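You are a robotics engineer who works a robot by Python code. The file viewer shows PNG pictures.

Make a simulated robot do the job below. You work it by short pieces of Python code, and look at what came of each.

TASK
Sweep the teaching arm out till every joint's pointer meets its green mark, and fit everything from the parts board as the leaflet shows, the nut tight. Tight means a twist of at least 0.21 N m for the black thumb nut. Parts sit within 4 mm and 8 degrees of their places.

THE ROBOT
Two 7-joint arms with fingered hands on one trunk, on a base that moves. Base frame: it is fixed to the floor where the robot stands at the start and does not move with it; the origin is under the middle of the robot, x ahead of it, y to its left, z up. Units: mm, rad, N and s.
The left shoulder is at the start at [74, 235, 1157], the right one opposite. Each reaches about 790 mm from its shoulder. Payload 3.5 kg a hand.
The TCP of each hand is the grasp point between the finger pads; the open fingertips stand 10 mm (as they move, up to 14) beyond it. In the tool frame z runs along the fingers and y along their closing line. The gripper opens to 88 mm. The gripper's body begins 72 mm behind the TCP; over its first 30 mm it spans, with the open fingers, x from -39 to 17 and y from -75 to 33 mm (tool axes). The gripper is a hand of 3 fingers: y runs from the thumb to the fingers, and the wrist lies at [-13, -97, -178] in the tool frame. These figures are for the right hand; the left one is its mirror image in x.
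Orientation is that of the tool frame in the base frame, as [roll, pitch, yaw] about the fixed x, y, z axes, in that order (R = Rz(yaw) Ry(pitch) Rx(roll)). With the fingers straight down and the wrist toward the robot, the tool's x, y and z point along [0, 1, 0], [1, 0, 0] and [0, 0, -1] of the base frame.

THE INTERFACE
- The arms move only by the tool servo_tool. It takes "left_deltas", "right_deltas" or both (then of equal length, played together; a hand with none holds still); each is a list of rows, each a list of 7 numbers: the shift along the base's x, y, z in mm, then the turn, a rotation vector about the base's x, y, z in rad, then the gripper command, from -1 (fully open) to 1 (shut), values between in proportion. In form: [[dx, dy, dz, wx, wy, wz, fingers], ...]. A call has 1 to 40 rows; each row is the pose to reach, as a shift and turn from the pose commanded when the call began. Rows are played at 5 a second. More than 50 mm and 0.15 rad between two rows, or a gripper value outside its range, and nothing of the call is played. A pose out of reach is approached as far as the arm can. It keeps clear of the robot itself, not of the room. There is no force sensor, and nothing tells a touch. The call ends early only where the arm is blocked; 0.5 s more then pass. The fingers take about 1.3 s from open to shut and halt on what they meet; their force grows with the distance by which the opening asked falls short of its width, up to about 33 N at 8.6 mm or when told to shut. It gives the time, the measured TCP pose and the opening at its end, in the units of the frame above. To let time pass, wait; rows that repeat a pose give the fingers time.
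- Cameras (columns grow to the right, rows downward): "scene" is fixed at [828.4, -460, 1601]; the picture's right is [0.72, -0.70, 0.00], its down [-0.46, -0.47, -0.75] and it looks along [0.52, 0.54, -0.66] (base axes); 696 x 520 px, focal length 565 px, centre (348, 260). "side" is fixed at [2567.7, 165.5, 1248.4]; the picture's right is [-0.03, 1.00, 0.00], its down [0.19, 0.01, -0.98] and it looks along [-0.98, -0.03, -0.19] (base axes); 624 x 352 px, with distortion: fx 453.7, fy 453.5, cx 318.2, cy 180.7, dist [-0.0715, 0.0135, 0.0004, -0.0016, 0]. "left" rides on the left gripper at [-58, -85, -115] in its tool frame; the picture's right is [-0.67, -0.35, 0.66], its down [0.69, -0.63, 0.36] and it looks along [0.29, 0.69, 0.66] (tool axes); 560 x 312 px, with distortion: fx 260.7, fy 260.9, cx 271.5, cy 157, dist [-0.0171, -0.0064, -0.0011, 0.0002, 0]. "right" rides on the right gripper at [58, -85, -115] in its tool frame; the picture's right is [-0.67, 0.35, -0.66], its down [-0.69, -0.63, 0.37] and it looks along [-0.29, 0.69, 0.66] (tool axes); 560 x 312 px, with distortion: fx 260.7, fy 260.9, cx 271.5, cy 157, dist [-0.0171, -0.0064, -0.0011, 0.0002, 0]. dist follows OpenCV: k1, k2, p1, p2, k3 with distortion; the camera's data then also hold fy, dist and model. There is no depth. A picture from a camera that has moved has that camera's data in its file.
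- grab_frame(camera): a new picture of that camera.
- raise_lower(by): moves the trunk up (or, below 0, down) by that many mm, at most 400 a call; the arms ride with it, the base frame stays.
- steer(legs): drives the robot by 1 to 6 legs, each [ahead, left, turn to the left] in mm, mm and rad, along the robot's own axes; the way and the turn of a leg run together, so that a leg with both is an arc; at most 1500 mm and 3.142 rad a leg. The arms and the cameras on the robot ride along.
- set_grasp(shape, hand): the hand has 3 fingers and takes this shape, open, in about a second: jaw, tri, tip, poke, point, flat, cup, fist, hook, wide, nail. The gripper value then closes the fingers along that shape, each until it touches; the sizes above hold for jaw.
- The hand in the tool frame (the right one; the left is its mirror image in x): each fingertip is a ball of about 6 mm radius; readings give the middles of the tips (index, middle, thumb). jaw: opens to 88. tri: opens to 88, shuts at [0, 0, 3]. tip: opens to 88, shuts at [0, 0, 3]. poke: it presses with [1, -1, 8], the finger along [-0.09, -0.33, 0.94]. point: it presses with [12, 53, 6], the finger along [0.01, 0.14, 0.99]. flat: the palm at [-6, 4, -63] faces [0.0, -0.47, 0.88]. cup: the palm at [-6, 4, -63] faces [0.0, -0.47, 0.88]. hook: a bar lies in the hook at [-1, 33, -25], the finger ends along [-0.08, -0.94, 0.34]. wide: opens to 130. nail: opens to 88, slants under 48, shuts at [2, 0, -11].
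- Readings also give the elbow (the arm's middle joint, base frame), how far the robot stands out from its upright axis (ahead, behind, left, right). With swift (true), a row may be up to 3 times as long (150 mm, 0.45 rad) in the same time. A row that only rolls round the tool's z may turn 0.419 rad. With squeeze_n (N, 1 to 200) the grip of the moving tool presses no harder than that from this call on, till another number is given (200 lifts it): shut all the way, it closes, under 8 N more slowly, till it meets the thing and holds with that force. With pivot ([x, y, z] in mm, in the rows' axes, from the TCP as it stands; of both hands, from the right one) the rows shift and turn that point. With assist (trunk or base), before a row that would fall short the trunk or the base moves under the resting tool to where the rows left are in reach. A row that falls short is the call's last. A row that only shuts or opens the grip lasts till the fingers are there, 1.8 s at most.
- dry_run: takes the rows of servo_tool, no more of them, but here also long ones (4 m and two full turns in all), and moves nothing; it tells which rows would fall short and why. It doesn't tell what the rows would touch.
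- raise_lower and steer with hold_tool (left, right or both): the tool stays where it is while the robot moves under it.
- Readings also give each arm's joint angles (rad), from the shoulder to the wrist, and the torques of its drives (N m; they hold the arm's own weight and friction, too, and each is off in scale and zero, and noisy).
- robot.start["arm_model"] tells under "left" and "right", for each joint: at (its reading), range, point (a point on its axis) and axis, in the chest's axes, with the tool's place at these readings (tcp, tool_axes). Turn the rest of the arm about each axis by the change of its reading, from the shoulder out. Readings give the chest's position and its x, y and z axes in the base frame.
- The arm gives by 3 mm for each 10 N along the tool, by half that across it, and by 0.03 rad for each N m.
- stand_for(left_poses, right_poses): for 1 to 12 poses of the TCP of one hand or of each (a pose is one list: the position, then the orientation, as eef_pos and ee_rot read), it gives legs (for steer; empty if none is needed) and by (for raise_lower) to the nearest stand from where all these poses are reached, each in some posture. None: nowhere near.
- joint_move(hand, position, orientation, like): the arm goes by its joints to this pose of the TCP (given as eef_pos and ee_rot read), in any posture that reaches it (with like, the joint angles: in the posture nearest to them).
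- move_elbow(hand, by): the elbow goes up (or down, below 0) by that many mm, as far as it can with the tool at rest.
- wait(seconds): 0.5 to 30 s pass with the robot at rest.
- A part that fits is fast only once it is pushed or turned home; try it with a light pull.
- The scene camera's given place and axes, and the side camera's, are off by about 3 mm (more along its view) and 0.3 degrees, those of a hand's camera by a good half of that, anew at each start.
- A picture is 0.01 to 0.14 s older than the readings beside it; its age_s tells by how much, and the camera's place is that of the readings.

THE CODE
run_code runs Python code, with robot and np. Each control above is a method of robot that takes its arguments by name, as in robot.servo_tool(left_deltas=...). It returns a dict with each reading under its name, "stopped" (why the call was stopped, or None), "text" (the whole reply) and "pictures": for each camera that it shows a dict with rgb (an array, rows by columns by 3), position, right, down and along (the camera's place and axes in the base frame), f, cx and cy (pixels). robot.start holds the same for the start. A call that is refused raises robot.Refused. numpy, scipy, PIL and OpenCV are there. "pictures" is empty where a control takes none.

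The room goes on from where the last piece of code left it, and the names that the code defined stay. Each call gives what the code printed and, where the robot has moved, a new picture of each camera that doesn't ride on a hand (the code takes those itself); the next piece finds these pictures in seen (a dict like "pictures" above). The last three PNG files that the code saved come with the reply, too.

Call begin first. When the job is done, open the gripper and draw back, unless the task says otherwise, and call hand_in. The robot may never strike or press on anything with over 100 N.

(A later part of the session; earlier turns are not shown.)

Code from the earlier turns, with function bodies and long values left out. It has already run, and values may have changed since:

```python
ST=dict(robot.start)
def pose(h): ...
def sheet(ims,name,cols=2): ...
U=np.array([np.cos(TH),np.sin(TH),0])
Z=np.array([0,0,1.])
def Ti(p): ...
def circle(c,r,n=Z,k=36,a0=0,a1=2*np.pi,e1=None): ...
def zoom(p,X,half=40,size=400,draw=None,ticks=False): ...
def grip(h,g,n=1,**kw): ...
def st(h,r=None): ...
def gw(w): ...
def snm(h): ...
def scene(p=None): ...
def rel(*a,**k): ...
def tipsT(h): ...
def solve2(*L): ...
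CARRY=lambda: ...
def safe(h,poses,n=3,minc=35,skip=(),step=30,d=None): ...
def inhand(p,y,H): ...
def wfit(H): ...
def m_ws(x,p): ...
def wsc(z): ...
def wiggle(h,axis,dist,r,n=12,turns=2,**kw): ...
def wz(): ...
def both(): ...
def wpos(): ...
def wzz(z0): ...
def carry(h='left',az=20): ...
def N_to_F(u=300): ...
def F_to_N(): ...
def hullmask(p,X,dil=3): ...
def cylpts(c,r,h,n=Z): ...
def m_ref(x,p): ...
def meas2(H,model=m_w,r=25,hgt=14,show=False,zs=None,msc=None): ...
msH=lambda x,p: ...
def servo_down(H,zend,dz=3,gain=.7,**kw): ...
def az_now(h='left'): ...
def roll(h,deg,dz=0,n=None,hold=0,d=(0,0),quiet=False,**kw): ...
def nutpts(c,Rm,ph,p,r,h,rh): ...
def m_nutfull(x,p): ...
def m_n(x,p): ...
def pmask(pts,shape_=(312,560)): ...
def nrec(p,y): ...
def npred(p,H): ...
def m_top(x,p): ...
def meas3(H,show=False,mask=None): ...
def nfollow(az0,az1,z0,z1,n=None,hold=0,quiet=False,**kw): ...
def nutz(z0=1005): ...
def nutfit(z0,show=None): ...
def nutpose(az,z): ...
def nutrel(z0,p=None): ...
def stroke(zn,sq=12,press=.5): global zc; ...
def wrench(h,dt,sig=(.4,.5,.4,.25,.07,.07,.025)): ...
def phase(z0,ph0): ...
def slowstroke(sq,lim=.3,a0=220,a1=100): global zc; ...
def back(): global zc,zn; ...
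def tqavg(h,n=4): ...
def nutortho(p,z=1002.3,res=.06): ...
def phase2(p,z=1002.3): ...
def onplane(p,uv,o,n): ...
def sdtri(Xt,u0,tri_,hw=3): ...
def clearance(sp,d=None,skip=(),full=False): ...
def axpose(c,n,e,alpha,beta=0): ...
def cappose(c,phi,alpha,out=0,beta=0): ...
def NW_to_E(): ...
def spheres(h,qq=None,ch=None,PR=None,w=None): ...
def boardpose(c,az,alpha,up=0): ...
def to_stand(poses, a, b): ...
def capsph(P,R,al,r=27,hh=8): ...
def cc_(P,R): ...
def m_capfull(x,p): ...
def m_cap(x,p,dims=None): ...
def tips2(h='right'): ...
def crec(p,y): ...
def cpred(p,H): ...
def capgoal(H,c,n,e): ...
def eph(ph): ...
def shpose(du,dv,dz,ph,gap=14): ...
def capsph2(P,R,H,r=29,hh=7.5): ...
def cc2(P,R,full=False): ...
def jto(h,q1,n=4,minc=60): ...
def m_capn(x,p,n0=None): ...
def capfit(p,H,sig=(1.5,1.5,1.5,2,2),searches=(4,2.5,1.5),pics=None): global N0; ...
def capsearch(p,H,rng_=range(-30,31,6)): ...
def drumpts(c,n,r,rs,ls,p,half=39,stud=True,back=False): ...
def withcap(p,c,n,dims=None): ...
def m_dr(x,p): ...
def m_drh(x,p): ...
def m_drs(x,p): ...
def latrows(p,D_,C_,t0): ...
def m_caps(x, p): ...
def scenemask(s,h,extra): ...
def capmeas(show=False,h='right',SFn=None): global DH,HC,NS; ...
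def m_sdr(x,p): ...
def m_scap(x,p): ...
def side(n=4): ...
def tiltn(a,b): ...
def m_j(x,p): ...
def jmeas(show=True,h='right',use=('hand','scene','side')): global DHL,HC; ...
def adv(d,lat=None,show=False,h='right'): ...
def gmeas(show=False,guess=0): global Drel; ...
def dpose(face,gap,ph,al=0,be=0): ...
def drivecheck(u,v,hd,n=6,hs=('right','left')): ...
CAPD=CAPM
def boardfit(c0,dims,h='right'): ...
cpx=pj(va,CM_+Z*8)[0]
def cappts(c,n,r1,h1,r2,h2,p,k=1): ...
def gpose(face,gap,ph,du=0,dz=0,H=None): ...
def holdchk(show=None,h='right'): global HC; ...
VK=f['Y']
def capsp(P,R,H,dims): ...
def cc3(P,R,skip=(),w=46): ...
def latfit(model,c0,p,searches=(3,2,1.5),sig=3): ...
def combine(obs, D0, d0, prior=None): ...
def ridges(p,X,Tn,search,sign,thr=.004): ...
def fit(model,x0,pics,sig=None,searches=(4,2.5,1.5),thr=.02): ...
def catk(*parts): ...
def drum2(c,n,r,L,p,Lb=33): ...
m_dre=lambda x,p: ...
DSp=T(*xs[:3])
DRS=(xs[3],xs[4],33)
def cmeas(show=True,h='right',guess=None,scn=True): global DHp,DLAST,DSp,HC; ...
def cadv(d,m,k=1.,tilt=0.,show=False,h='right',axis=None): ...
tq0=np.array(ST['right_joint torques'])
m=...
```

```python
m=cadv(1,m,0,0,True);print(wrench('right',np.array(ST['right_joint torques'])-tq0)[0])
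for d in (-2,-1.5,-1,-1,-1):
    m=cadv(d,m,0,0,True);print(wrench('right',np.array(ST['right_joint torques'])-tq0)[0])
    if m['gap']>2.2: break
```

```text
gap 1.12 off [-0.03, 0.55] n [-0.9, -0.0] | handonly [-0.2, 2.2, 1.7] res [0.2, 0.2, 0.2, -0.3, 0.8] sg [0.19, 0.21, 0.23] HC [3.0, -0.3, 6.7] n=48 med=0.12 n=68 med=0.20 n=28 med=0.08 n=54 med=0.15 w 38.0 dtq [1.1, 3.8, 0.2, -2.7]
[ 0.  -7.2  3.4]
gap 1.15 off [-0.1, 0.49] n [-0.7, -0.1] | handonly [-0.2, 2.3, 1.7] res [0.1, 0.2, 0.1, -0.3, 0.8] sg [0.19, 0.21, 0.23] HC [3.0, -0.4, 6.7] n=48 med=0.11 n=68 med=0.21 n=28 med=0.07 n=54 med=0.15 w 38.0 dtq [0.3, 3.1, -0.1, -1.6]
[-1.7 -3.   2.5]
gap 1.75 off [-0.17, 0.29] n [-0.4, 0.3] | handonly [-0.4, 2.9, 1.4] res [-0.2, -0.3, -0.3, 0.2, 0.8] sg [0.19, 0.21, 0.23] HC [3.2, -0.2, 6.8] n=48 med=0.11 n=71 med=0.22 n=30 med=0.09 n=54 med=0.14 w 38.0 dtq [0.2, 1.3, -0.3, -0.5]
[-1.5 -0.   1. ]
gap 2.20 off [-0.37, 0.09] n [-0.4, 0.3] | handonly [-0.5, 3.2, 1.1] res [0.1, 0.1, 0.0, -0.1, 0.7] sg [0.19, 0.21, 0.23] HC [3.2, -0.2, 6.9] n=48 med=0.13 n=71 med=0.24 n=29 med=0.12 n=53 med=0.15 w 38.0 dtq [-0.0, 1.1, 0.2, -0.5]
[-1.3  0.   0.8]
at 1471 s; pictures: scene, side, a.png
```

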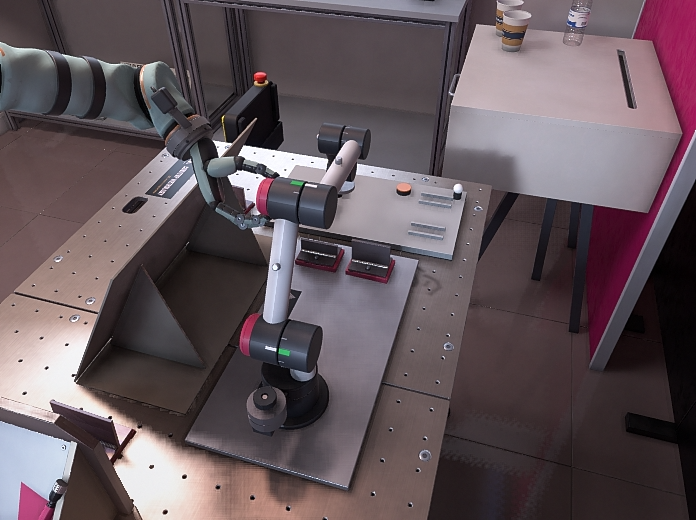

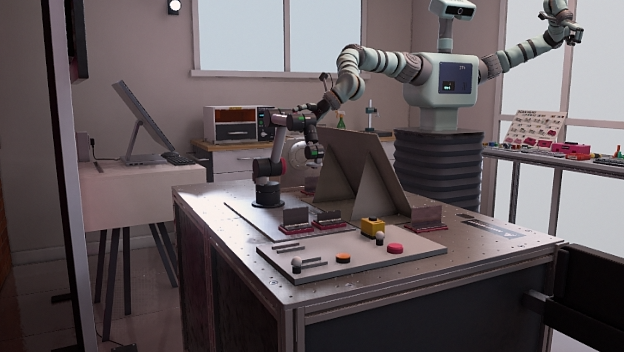

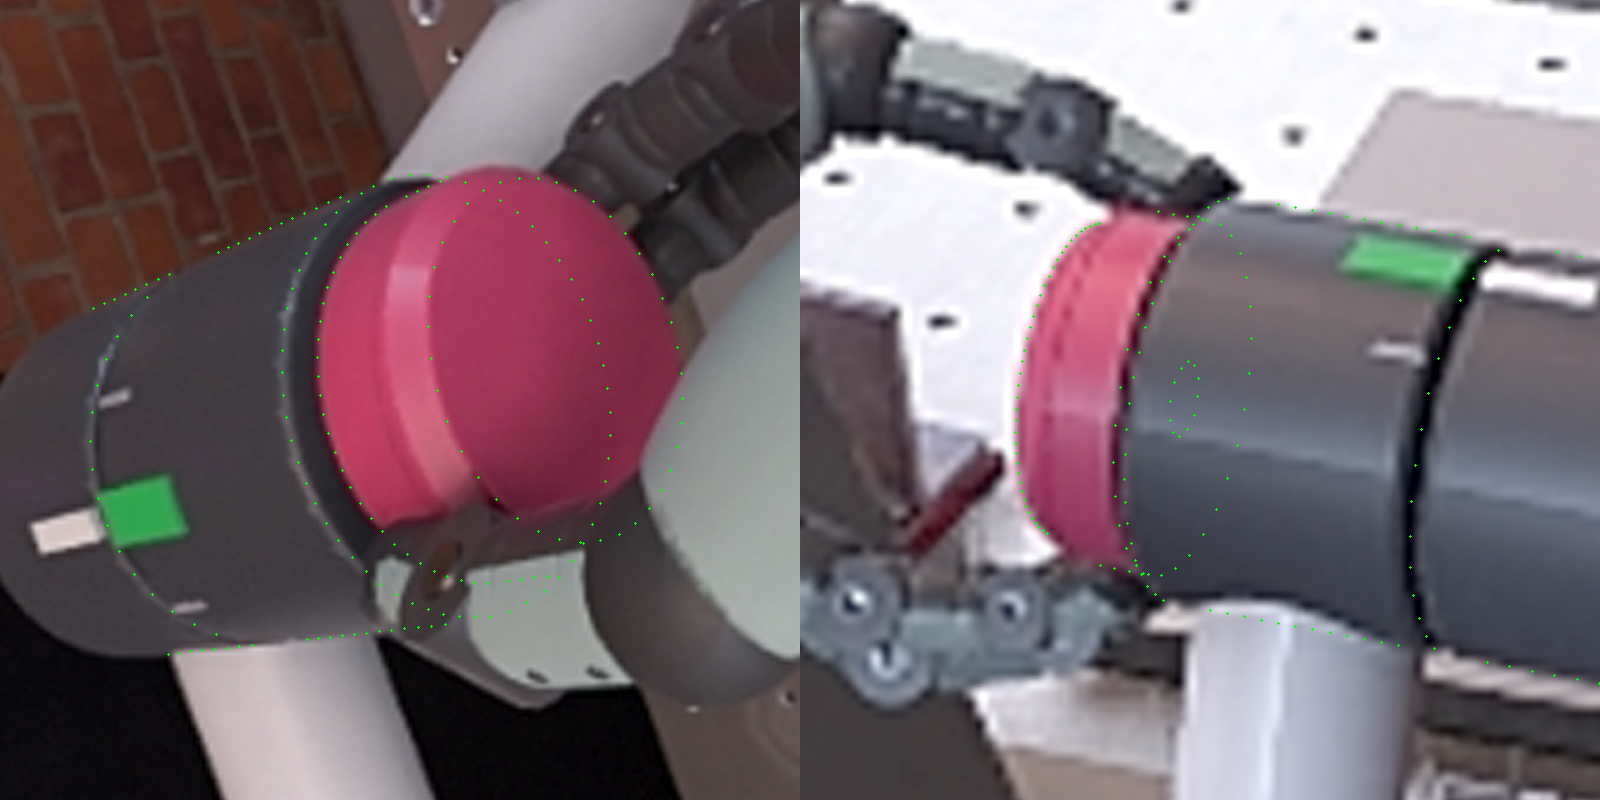

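```python
m=cadv(2,m,0,0,False);print(wrench('right',np.array(ST['right_joint torques'])-tq0)[0])
m=cadv(.7,m,0,0,False);print(wrench('right',np.array(ST['right_joint torques'])-tq0)[0])
Ccap=m['C'].copy()
grip('right',gw(58),n=4,squeeze_n=200);st('right')
def smeas(show=True,c0=None):
    global DSp
    s=scene();ms_=lambda c,p:drum2(c,VK,DRS[0],DRS[1],p,DRS[2]);d0=DLAST if c0 is None else c0
    s2=withcap(dict(s),DSp+d0,VK);Ds,i4=latfit(ms_,DSp,s2,searches=(2,1.5,1.2),sig=1.5)
    s['mask']=scenemask(s,'right',np.r_[circle(Ds,DRS[0],VK)[0],circle(Ds-VK*60,DRS[0],VK)[0]])
    mc_=lambda y,p:cappts(Ds+VK*y[0]+U*y[1]+Z*y[2],tiltn(y[3],y[4]),*CAPD,p)
    y=fit(mc_,[d0@VK,0,.5,0,0],[s],sig=[2,.05,.05,.5,1],searches=(2,1.5,1.2));print('scene gap %.2f'%y[0],'tilt',np.degrees(y[3:]/50).round(1).tolist(),fit.info,'drum',Ti(Ds))
    return zoom(s,Ds,42,640,mc_(y,s)[0] if show else None)
ims=[smeas()]
rel('right',VK*22,tf=False,n=8);ims.append(smeas());ims.append(zoom(snm('right'),cpx,85,640))
sheet(ims,'a.png',3)
```

```text
gap 1.43 off [-0.28, 0.2] n [-0.9, 0.5] | handonly [-0.5, 2.5, 1.2] res [-0.1, -0.2, -0.3, 0.1, 0.7] sg [0.19, 0.21, 0.23] HC [3.0, -0.2, 6.9] n=47 med=0.08 n=71 med=0.18 n=29 med=0.11 n=54 med=0.15 w 37.8 dtq [-0.3, 1.8, -0.4, -1.9]
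[-0.2 -5.9 -0. ]
gap 1.38 off [-0.34, 0.19] n [-0.9, 0.4] | handonly [-0.5, 2.3, 1.1] res [-0.1, -0.1, -0.2, 0.1, 0.6] sg [0.19, 0.21, 0.23] HC [3.0, -0.2, 7.0] n=48 med=0.09 n=71 med=0.16 n=29 med=0.09 n=54 med=0.13 w 37.8 dtq [0.2, 2.0, -0.2, -1.4]
[-1.  -3.   1.2]
right T [-578.   268.3 1179. ] rpy [-1.685, -0.509, -2.49] w 58.6 stop None
scene gap 0.85 tilt [0.1, -1.0] n=41 med=0.16 drum [-576.4  261.1 1180.1]
right T [-578.   290.9 1179.2] rpy [-1.685, -0.509, -2.488] w 58.6 stop None
scene gap 0.90 tilt [0.1, -1.0] n=41 med=0.14 drum [-576.4  261.  1180.1]
at 1476 s; pictures: scene, side, a.png
```

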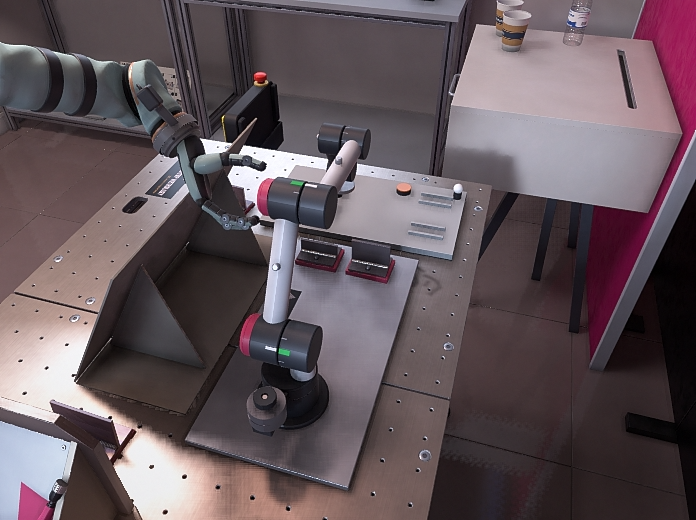

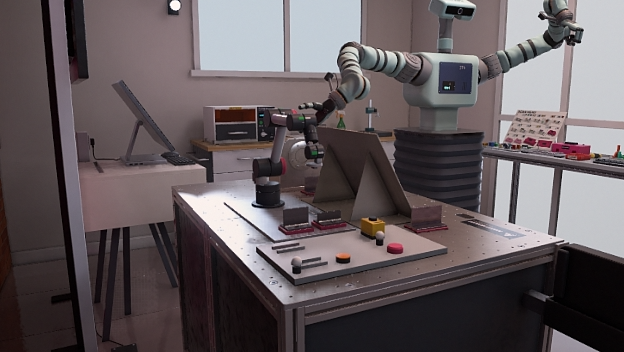

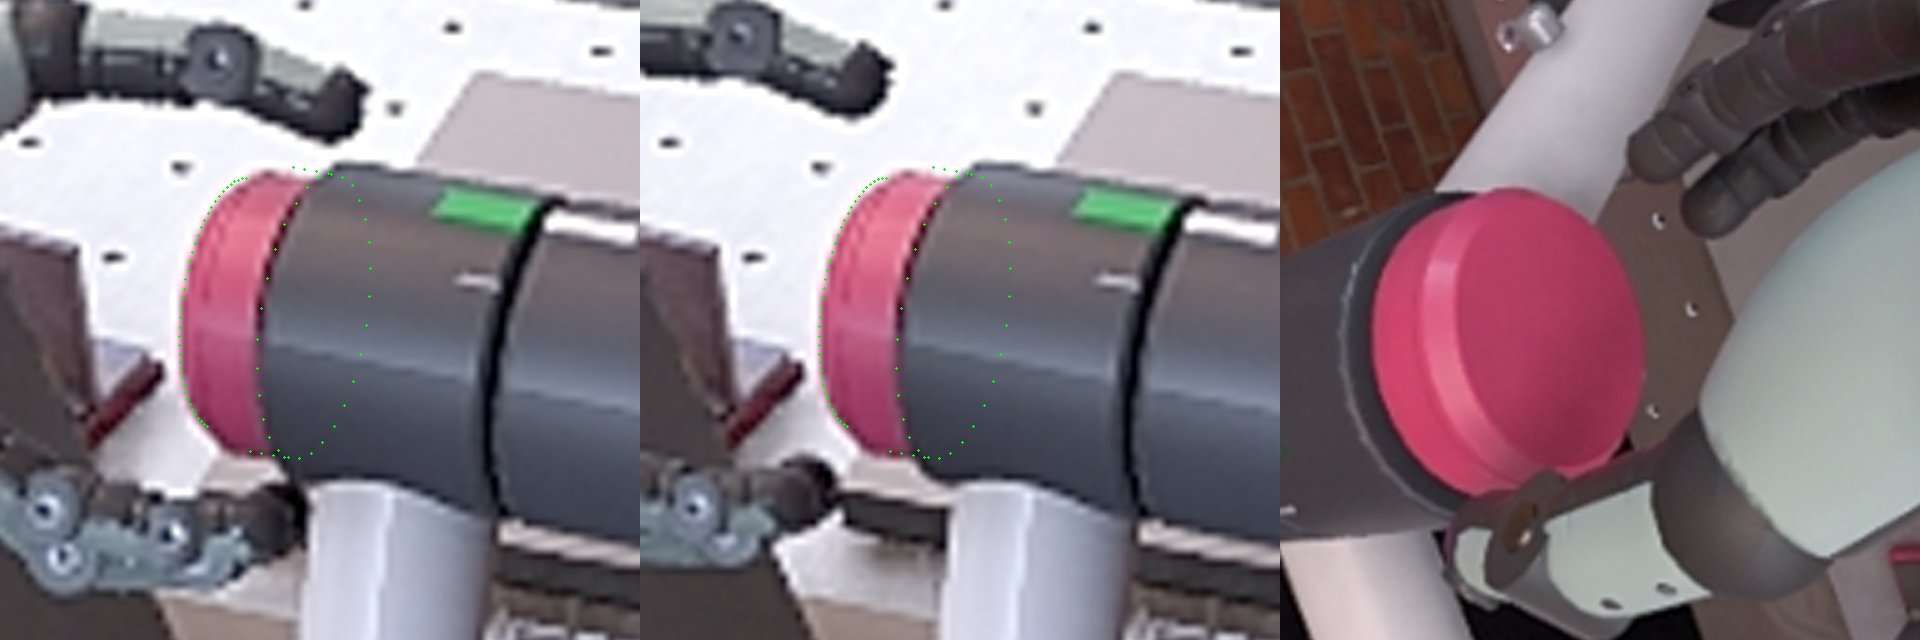

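```python
grip('right',gw(6),n=6);print(tipsT('right'),Ti(Ccap))
rel('right',-VK*2,tf=False,n=2,quiet=True);tq0=np.array(ST['right_joint torques'])
ims=[]
for k in range(6):
    rel('right',-VK*1.5,tf=False,n=2,quiet=True);im=smeas();F_=wrench('right',np.array(ST['right_joint torques'])-tq0)[0];print(Ti(pose('right')[0]),F_,(np.array(ST['right_joint torques'])-tq0).round(1)[:4]);ims.append(im)
    if F_[1]<-6: break
sheet(ims[-3:],'a.png',3)
```

```text
[[-587.6  286.6 1173.8]
 [-575.9  288.8 1167.4]
 [-573.3  288.8 1186.9]] [-579.   262.  1180.5]
scene gap -0.57 tilt [0.0, 0.1] n=14 med=0.23 drum [-576.4  261.1 1180.1]
[-577.6  286.6 1180.3] [ 0.5 -3.4 -0.7] [-0.6  0.3  0.  -1. ]
scene gap -0.61 tilt [-0.0, 0.2] n=13 med=0.18 drum [-576.4  261.  1180.1]
[-577.6  285.9 1179.9] [-1.4 -2.   1.3] [-0.1  2.2 -0.  -0.9]
scene gap -0.58 tilt [-0.0, 0.2] n=13 med=0.23 drum [-576.4  261.  1180.1]
[-577.3  286.2 1180.1] [-1.  -7.5  0.8] [-0.5  3.2 -0.3 -2.4]
at 1482 s; pictures: scene, side, a.png
```

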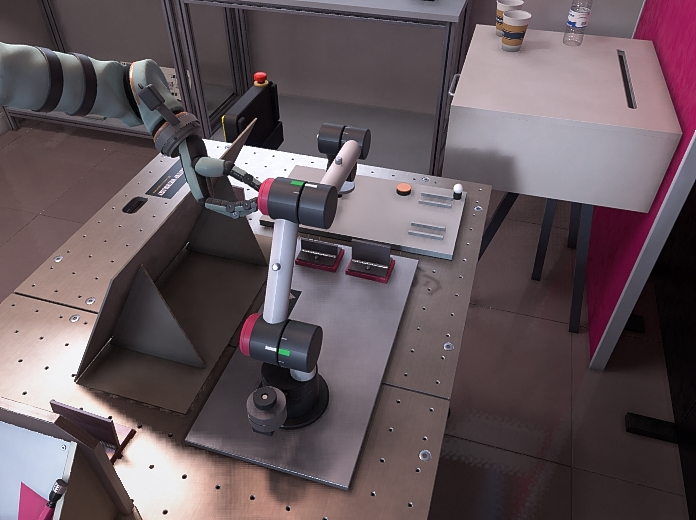

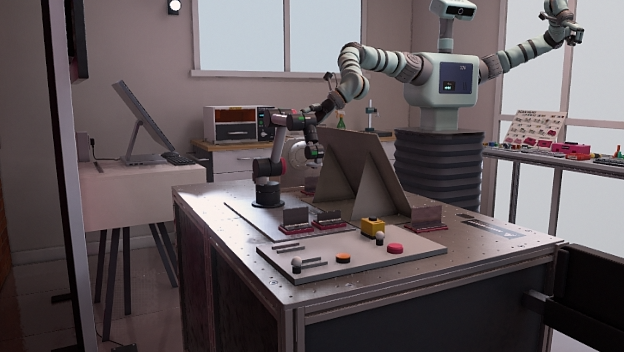

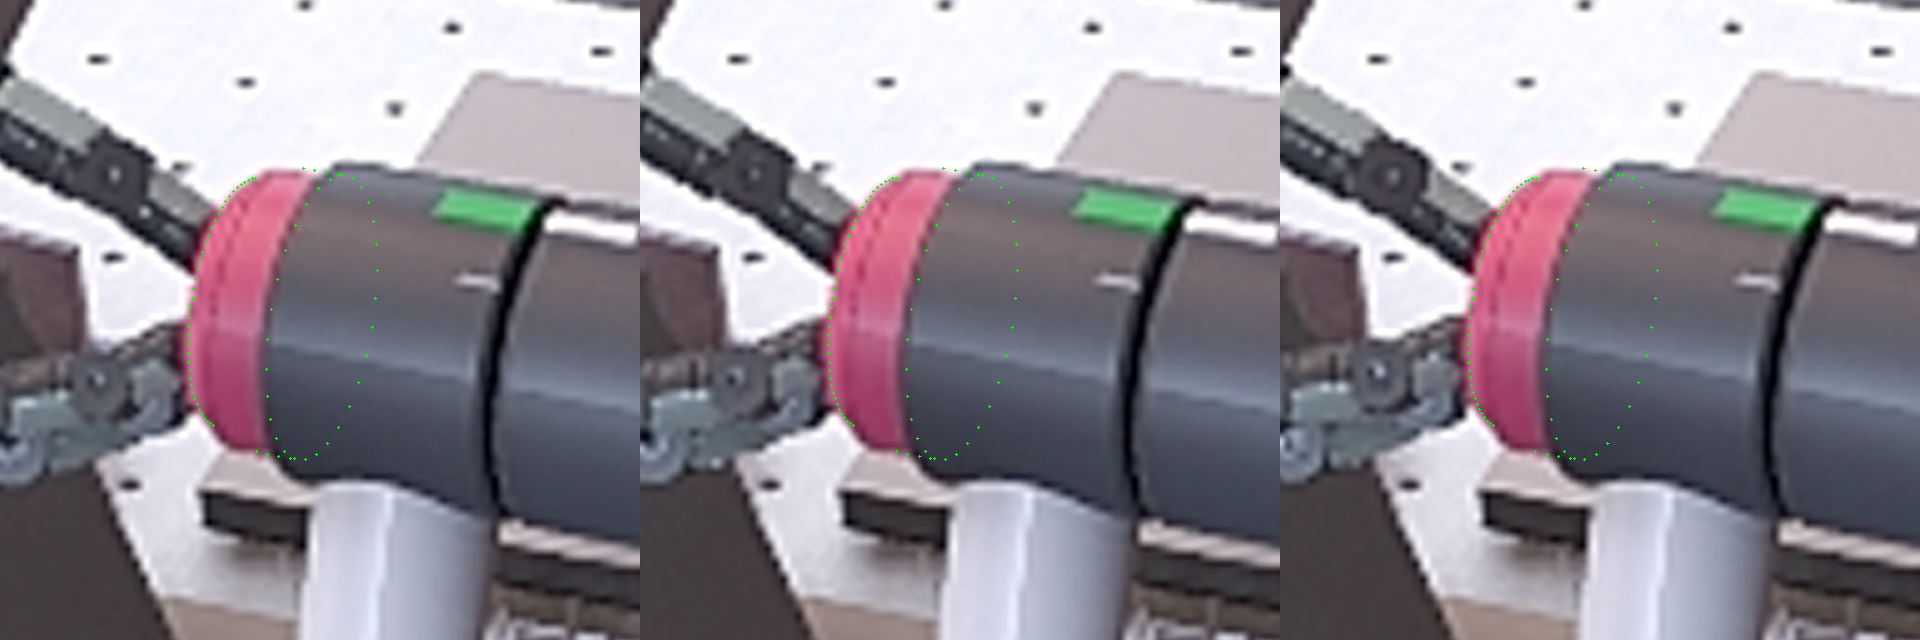

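```python
rel('right',VK*9,tf=False,n=3);ims=[smeas()]
grip('right',gw(58),n=5);P,R=pose('right')
rel('right',-VK*(Ti(P)[1]-269.5),tf=False,n=8);ims.append(smeas())
grip('right',1,n=6,squeeze_n=10);print(np.array(ST['right_fingertips']));tq0=np.array(ST['right_joint torques']);ims.append(smeas())
for k in range(3):
    rel('right',VK*1,tf=False,n=2,quiet=True);im=smeas();F_=wrench('right',np.array(ST['right_joint torques'])-tq0)[0];print(Ti(pose('right')[0]),F_,(np.array(ST['right_joint torques'])-tq0).round(1)[:4]);ims.append(im)
    if F_[1]>3: break
sheet(ims,'a.png',3)
```

```text
right T [-576.9  291.  1178.9] rpy [-1.685, -0.512, -2.489] w 5.5 stop None
scene gap -0.32 tilt [0.1, 0.3] n=22 med=0.20 drum [-576.4  261.  1180.1]
right T [-578.7  270.1 1179.1] rpy [-1.686, -0.511, -2.489] w 58.0 stop None
scene gap -0.29 tilt [0.2, 0.5] n=40 med=0.14 drum [-576.4  261.  1180.1]
[[  7.1  25.6   2.6]
 [ -7.2  23.9   2.5]
 [  0.3 -28.1   2.4]]
scene gap -0.21 tilt [0.1, 0.7] n=31 med=0.14 drum [-576.4  261.  1180.1]
scene gap -0.23 tilt [0.1, 0.7] n=31 med=0.14 drum [-576.4  261.1 1180.1]
[-577.3  269.6 1178.3] [1.8 3.  0.3] [ 0.8 -1.8  0.6  0.9]
scene gap 3.53 tilt [0.2, 0.7] n=32 med=0.14 drum [-576.4  261.  1180.1]
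[-576.6  273.3 1179. ] [ 0.9 -2.8 -0.1] [ 0.   0.6  0.2 -0.5]
scene gap 3.20 tilt [0.2, 2.0] n=31 med=0.19 drum [-576.4  261.1 1180.1]
[-576.8  273.  1178.5] [ 0.3 -0.5  1.4] [ 0.6  0.9  0.2 -0.3]
at 1491 s; pictures: scene, side, a.png
```

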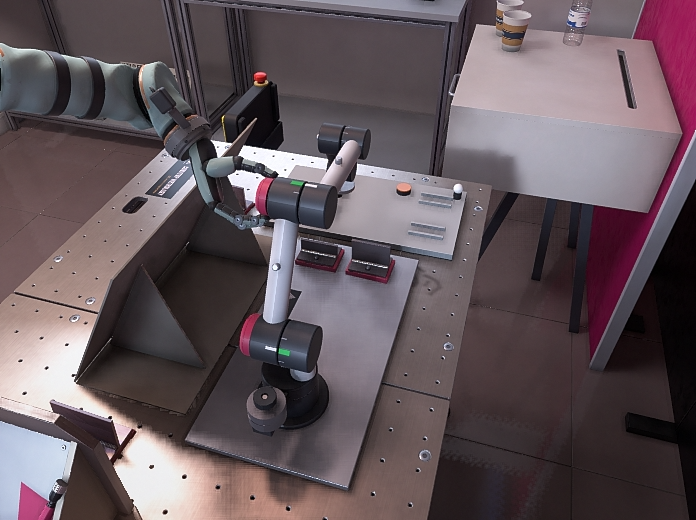

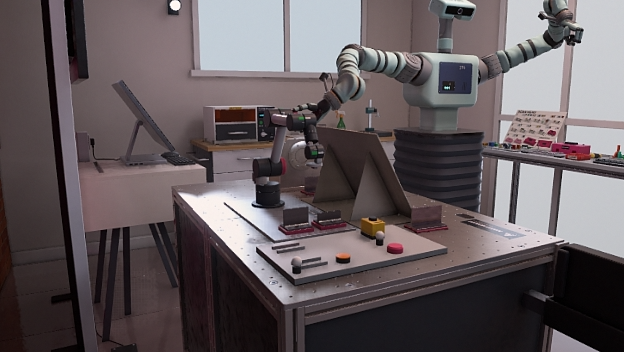

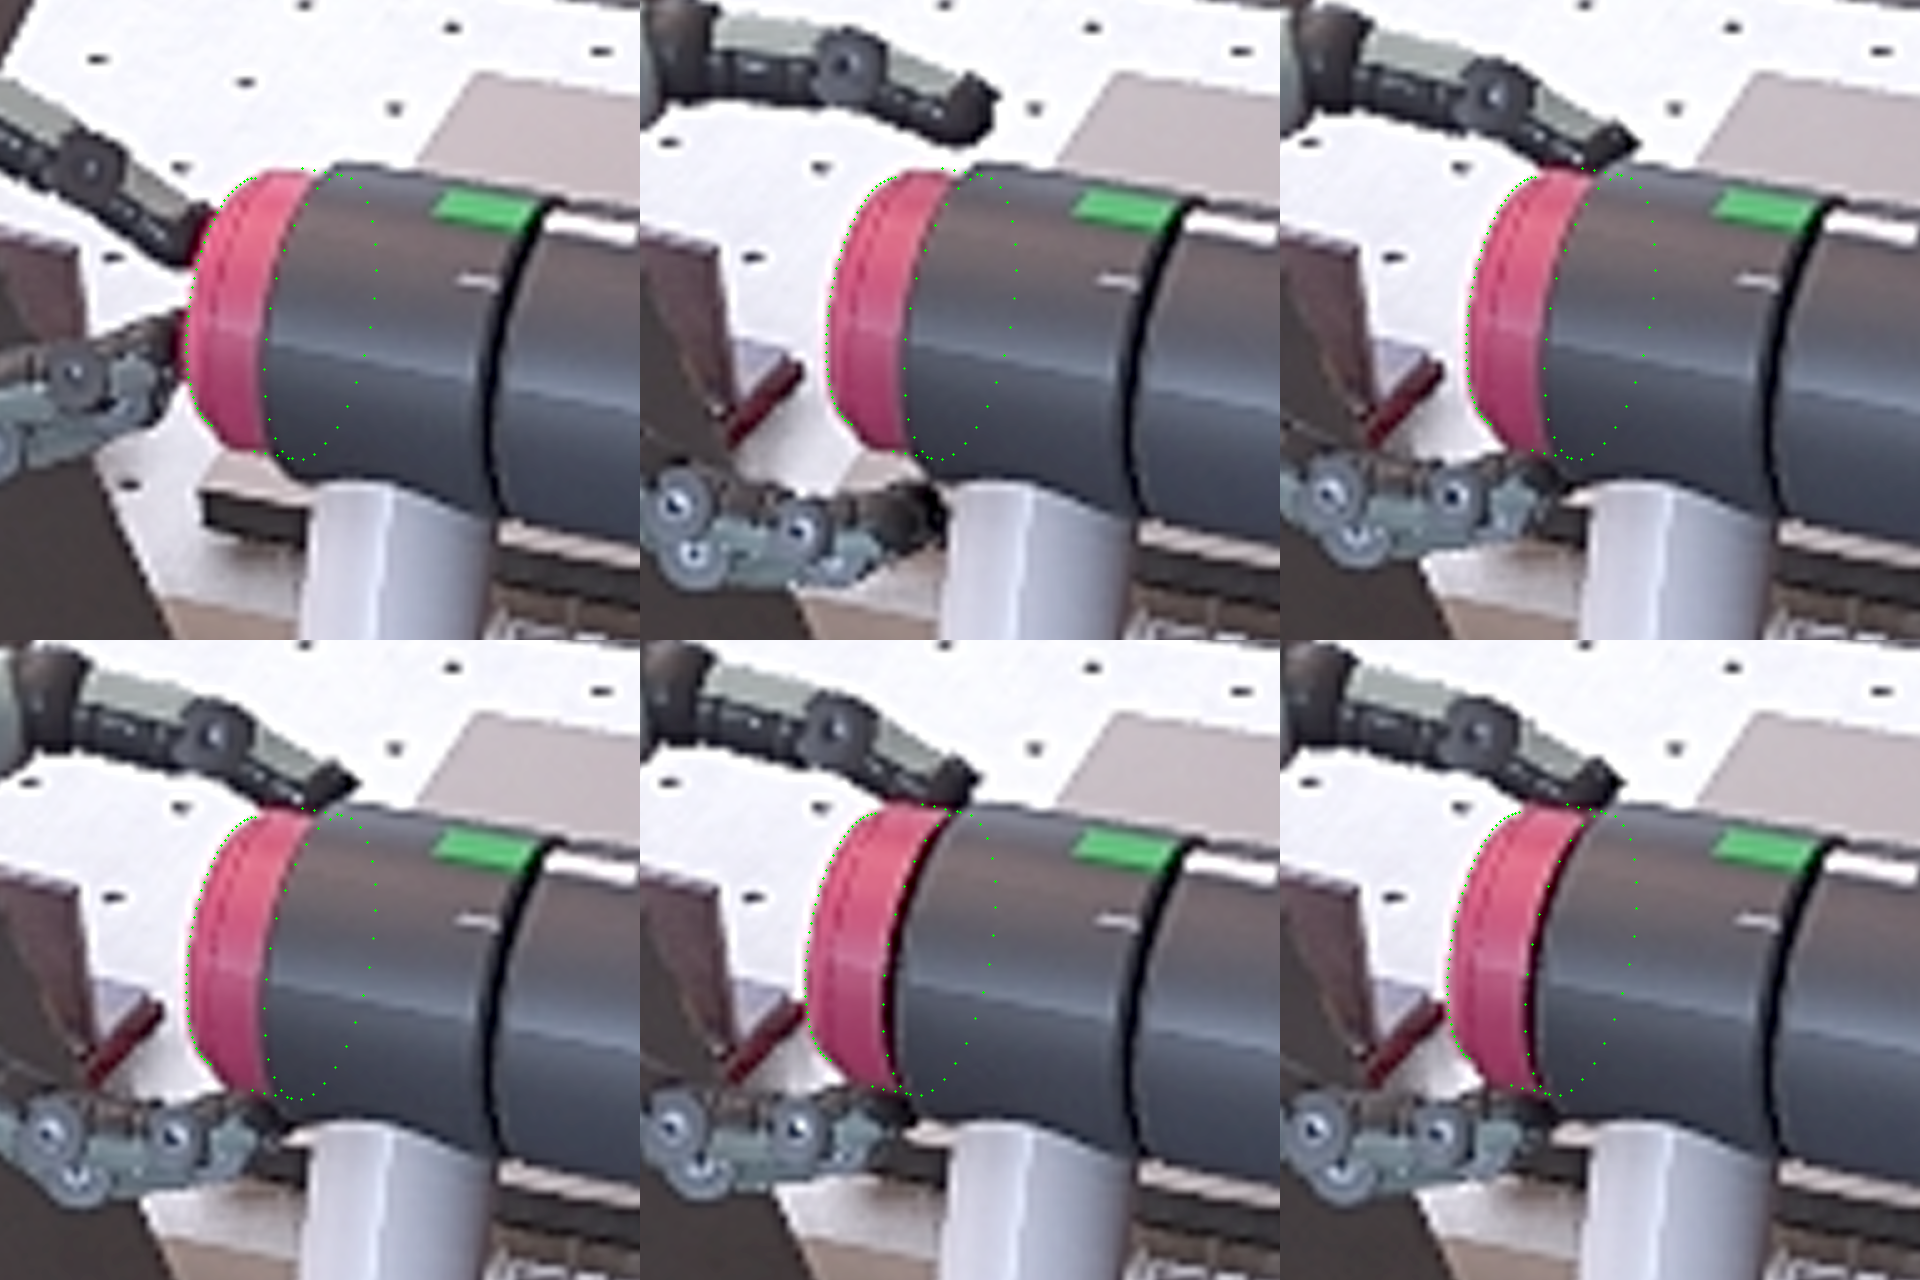

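```python
tq0=np.array(ST['right_joint torques']);ims=[]
for d in (2,1.5,1.5,1,1,1):
    rel('right',-VK*d,tf=False,n=2,quiet=True);im=smeas();F_=wrench('right',np.array(ST['right_joint torques'])-tq0)[0];print(Ti(pose('right')[0]),F_,(np.array(ST['right_joint torques'])-tq0).round(1)[:4]);ims.append(im)
    if F_[1]<-6: break
sheet(ims,'a.png',3)
```

```text
scene gap 2.12 tilt [0.3, 1.5] n=31 med=0.19 drum [-576.4  261.1 1180.1]
[-577.6  271.8 1179. ] [ 1.1 -2.6 -1.4] [-0.3 -0.7  0.3 -0.3]
scene gap 0.32 tilt [0.1, 0.2] n=31 med=0.09 drum [-576.4  261.1 1180. ]
[-576.4  269.9 1178.8] [-0.6 -2.7 -1.1] [-1.1  0.7  0.1 -0.4]
scene gap -0.25 tilt [0.1, 0.2] n=32 med=0.10 drum [-576.4  261.1 1180.1]
[-576.9  268.5 1180. ] [ 1.7 -5.5 -1.1] [-0.1  0.5  0.1 -1. ]
scene gap -0.32 tilt [0.1, 0.0] n=33 med=0.09 drum [-576.4  261.  1180.1]
[-576.9  268.5 1180.2] [-1.4 -2.9  0.6] [-0.6  2.1 -0.2 -0.9]
scene gap -0.33 tilt [0.0, 0.0] n=32 med=0.10 drum [-576.4  261.  1180.1]
[-576.9  268.5 1180.3] [-0.8 -4.8  1.5] [-0.2  2.2 -0.4 -1.8]
scene gap -0.35 tilt [0.0, 0.0] n=30 med=0.07 drum [-576.4  261.  1180. ]
[-576.7  268.5 1180.4] [ 0.7 -8.   2. ] [ 0.5  3.   0.  -2.4]
at 1495 s; pictures: scene, side, a.png
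```

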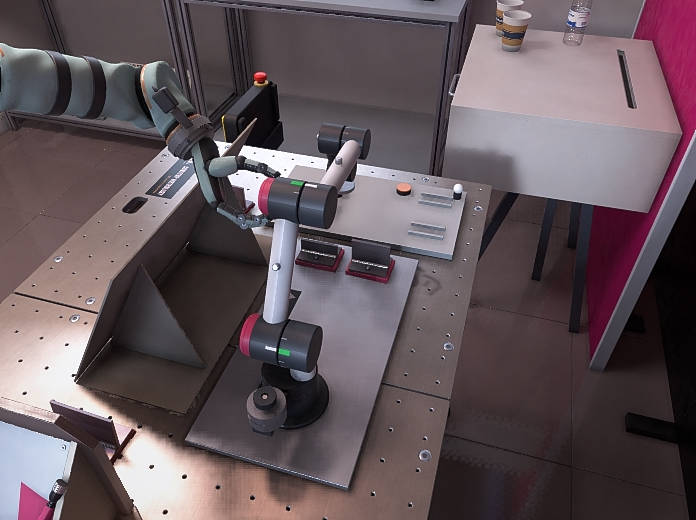

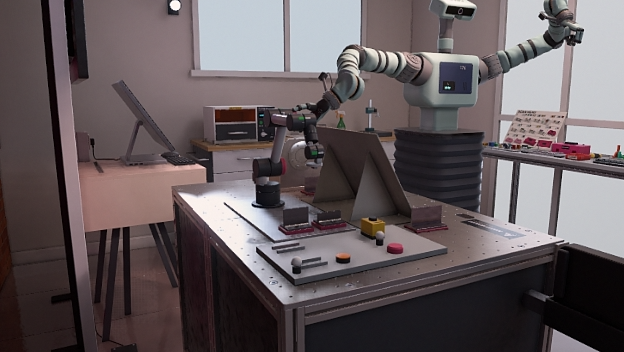

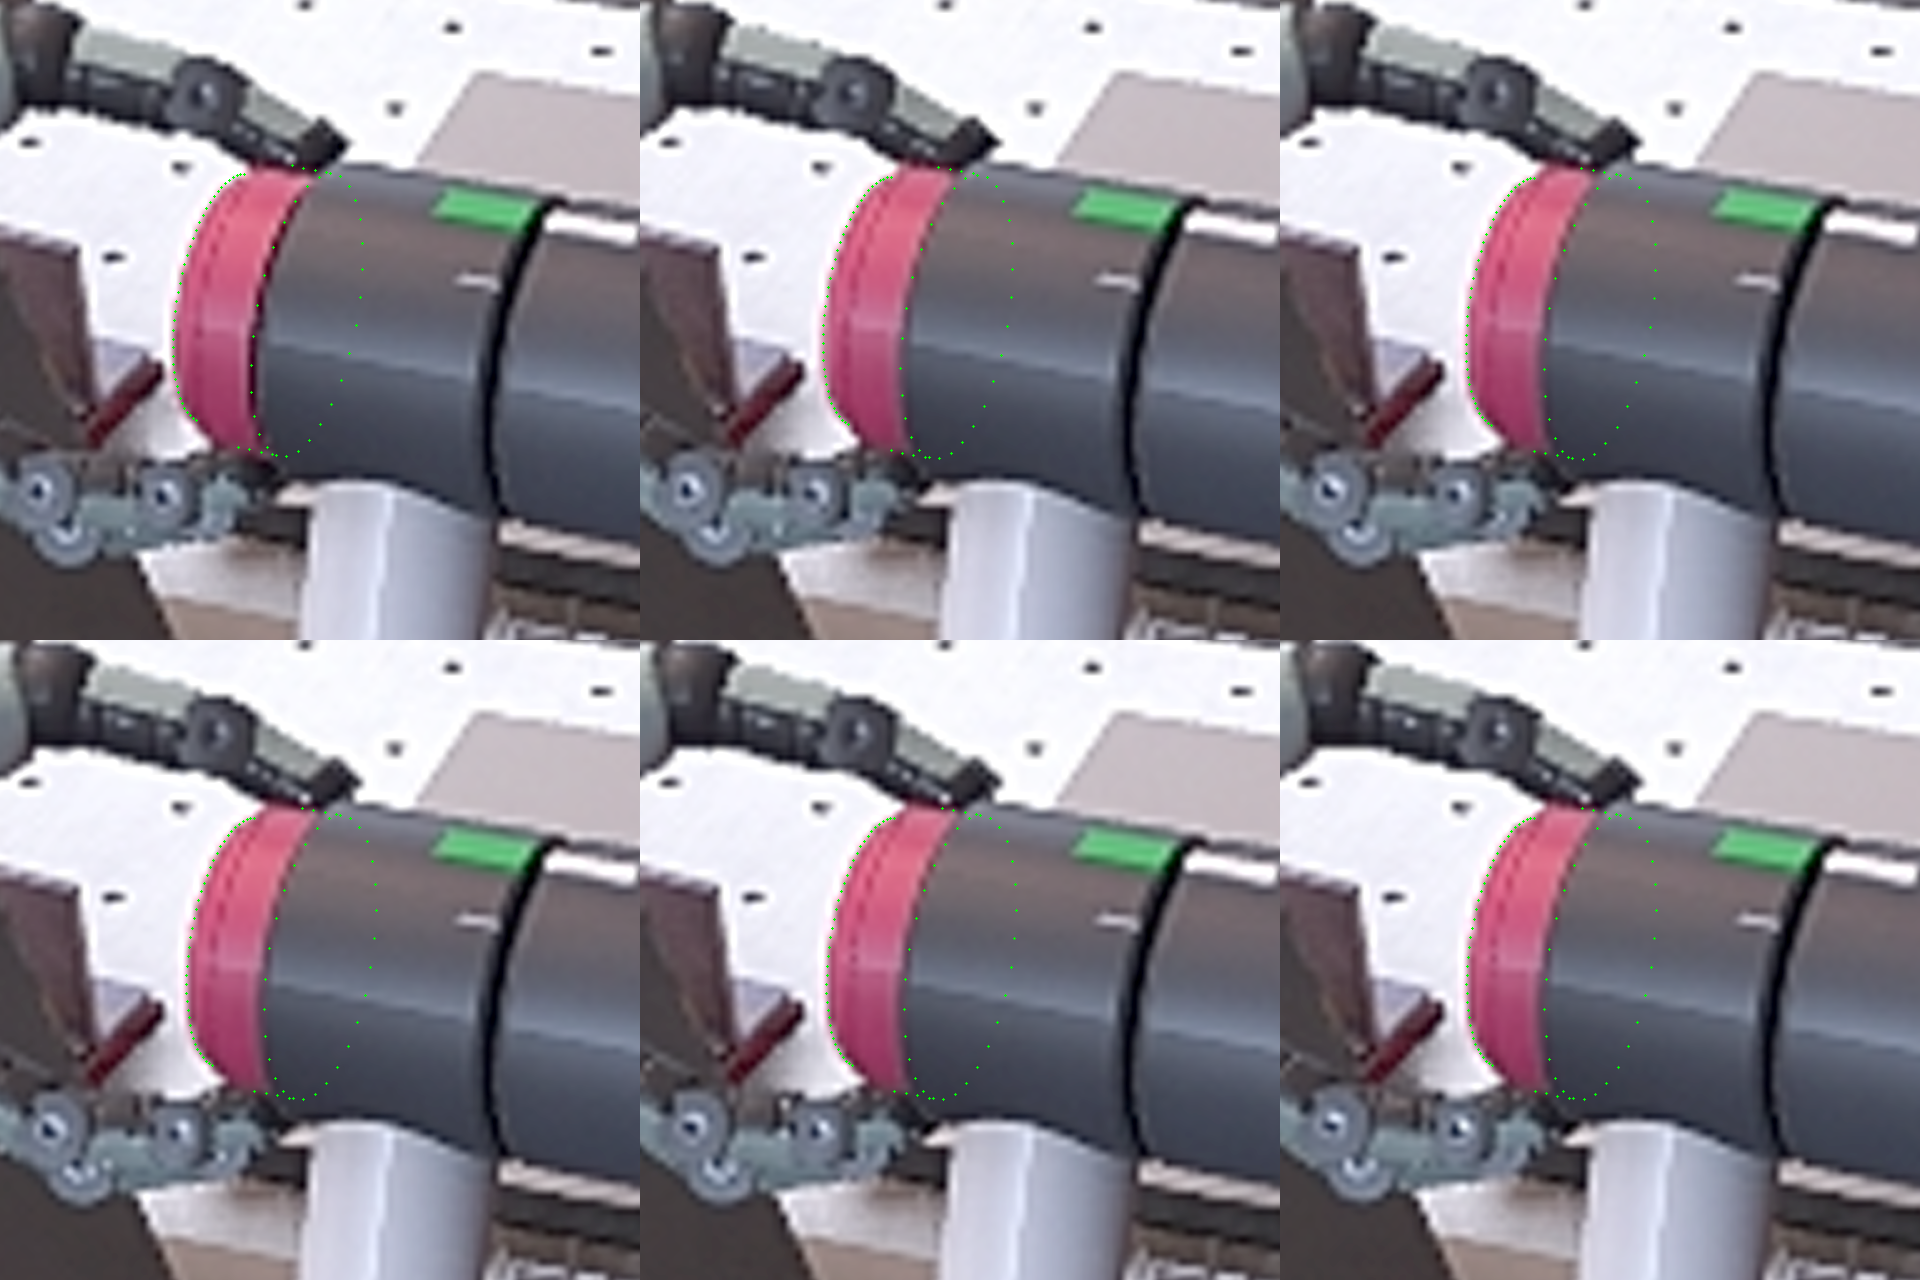

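```python
ims=[]
for d in (2,1.5,1,.6):
    rel('right',VK*d,tf=False,n=2,quiet=True);im=smeas();F_=wrench('right',np.array(ST['right_joint torques'])-tq0)[0];print(Ti(pose('right')[0]),F_,(np.array(ST['right_joint torques'])-tq0).round(1)[:4]);ims.append(im)
sheet(ims[-3:],'a.png',3)
```

```text
scene gap -0.34 tilt [0.0, -0.1] n=33 med=0.10 drum [-576.4  261.1 1180.1]
[-576.7  268.6 1180.3] [-1.  -4.1  0.5] [-0.5  2.  -0.5 -1.3]
scene gap -0.25 tilt [-0.1, 0.0] n=33 med=0.11 drum [-576.4  261.  1180. ]
[-576.8  268.8 1180.3] [-0.8 -1.8  0.7] [ 0.1  1.3 -0.5 -0.7]
scene gap 0.11 tilt [-0.1, 0.7] n=33 med=0.11 drum [-576.4  261.  1180. ]
[-577.9  270.5 1179.4] [-2.2 -1.  -0.2] [-1.   1.2 -0.3 -0.4]
scene gap 0.14 tilt [-0.1, 0.9] n=33 med=0.13 drum [-576.4  261.1 1180. ]
[-578.1  270.6 1179.6] [-0.4 -1.8 -0.4] [-0.4  0.5 -0.  -0.5]
at 1497 s; pictures: scene, side, a.png
```

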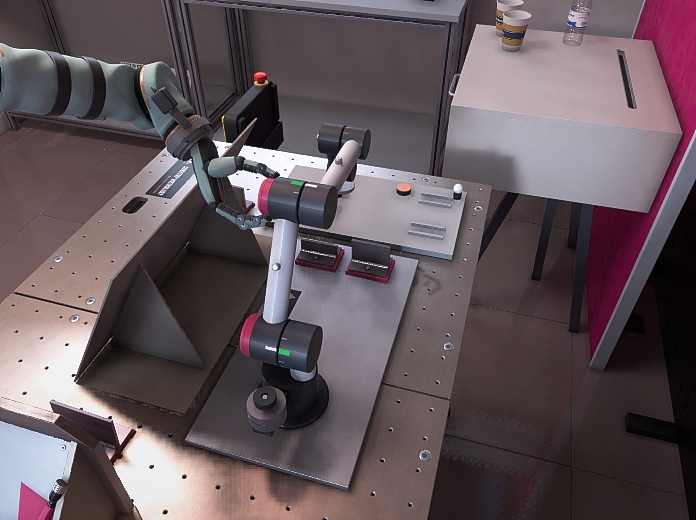

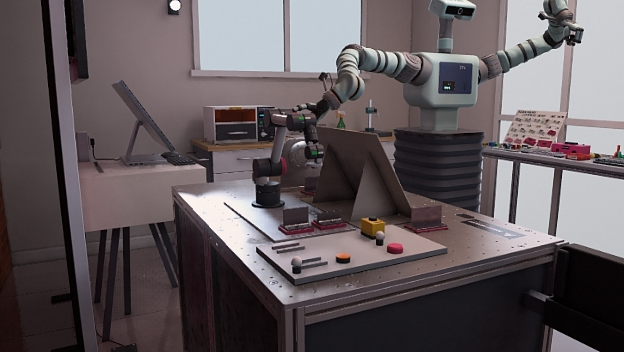

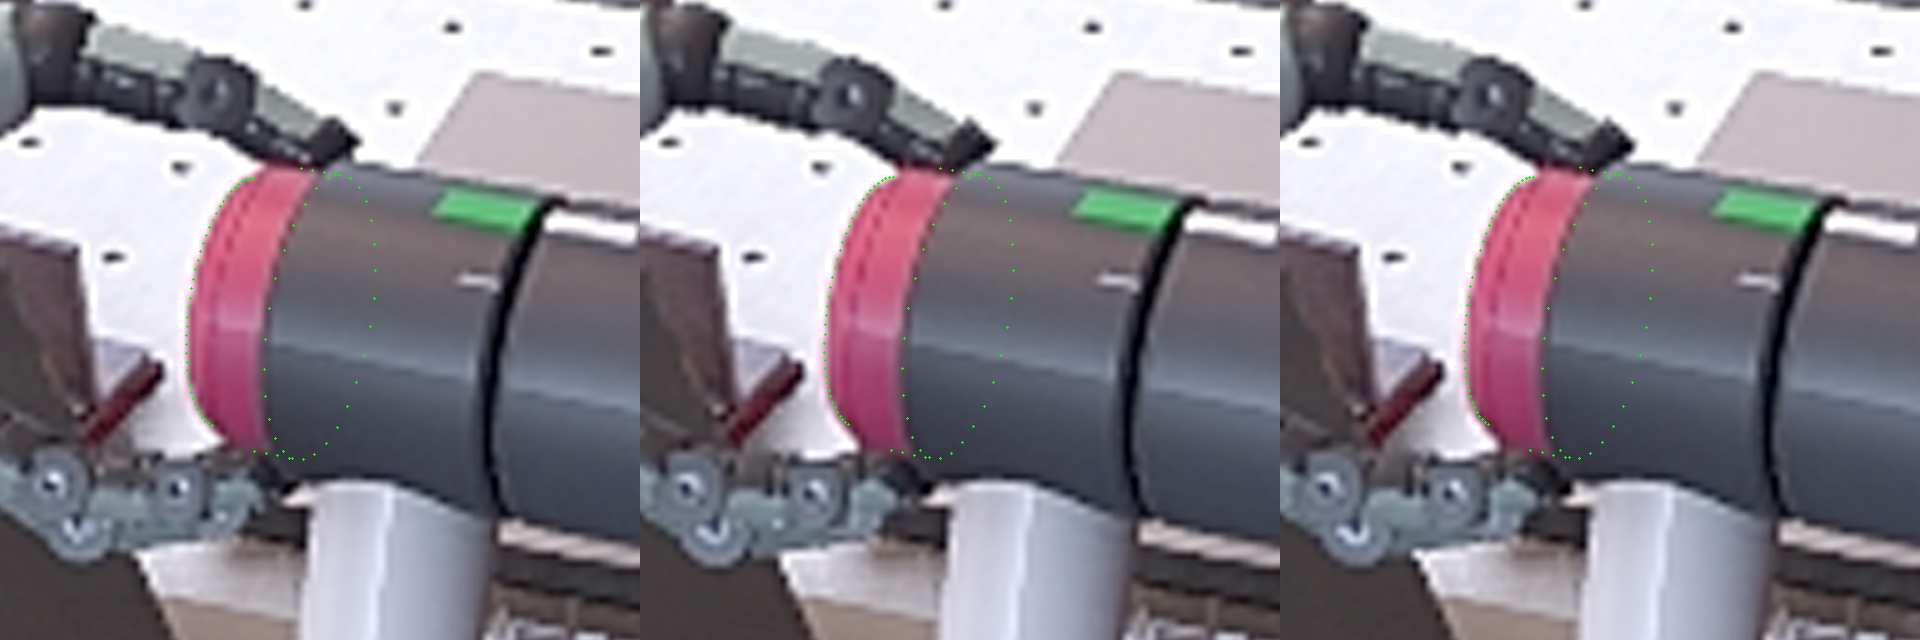

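```python
rel('right',-VK*1.5,tf=False,n=2,quiet=True)
grip('right',gw(58),n=4,squeeze_n=200);P,R=pose('right')
rel('right',VK*(291-Ti(P)[1]),tf=False,n=6);ims=[smeas()]
grip('right',gw(6),n=6)
rel('right',-VK*2,tf=False,n=2,quiet=True);tq0=np.array(ST['right_joint torques'])
for k in range(7):
    rel('right',-VK*1.2,tf=False,n=2,quiet=True);im=smeas();F_=wrench('right',np.array(ST['right_joint torques'])-tq0)[0];print(Ti(pose('right')[0]),F_,(np.array(ST['right_joint torques'])-tq0).round(1)[:4])
    if F_[1]<-7: break
ims.append(im)
rel('right',VK*10,tf=False,n=3);ims.append(smeas())
sheet(ims,'a.png',3)
```

```text
right T [-578.5  289.8 1179.5] rpy [-1.686, -0.51, -2.485] w 57.9 stop None
scene gap -0.34 tilt [0.2, -0.0] n=40 med=0.17 drum [-576.3  261.  1180.1]
scene gap -0.58 tilt [0.0, -0.2] n=15 med=0.38 drum [-576.3  261.  1180.1]
[-578.3  288.4 1179.2] [ 0.8 -1.7 -0.8] [ 0.2 -0.3 -0.2 -0.3]
scene gap -0.62 tilt [0.1, -0.4] n=15 med=0.34 drum [-576.4  261.  1180.1]
[-579.2  287.2 1178.6] [ 1.2 -2.6 -1. ] [-0.1 -0.3  0.1 -0.6]
scene gap -0.65 tilt [-0.0, -0.1] n=14 med=0.18 drum [-576.3  261.  1180.1]
[-577.7  287.1 1178.7] [ 0.7 -4.  -1.3] [-0.3  0.3 -0.3 -0.8]
scene gap -0.56 tilt [0.0, 0.1] n=16 med=0.22 drum [-576.4  261.  1180.1]
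[-577.3  286.9 1179. ] [-0.9 -4.9 -0.3] [-0.6  2.5 -0.3 -0.8]
scene gap -0.60 tilt [-0.0, 0.1] n=15 med=0.18 drum [-576.4  261.  1180.1]
[-578.   287.3 1179. ] [ 0.6 -6.1  1.6] [ 0.6  2.5  0.  -1.8]
scene gap -0.49 tilt [0.0, -0.0] n=14 med=0.24 drum [-576.3  261.  1180.1]
[-578.7  285.8 1180.7] [-0.4 -7.9  0.6] [-0.2  3.5 -0.5 -1.8]
right T [-578.8  292.5 1179.2] rpy [-1.684, -0.51, -2.49] w 5.7 stop None
scene gap -0.30 tilt [0.1, -0.3] n=24 med=0.26 drum [-576.3  261.  1180.1]
at 1510 s; pictures: scene, side, a.png
```

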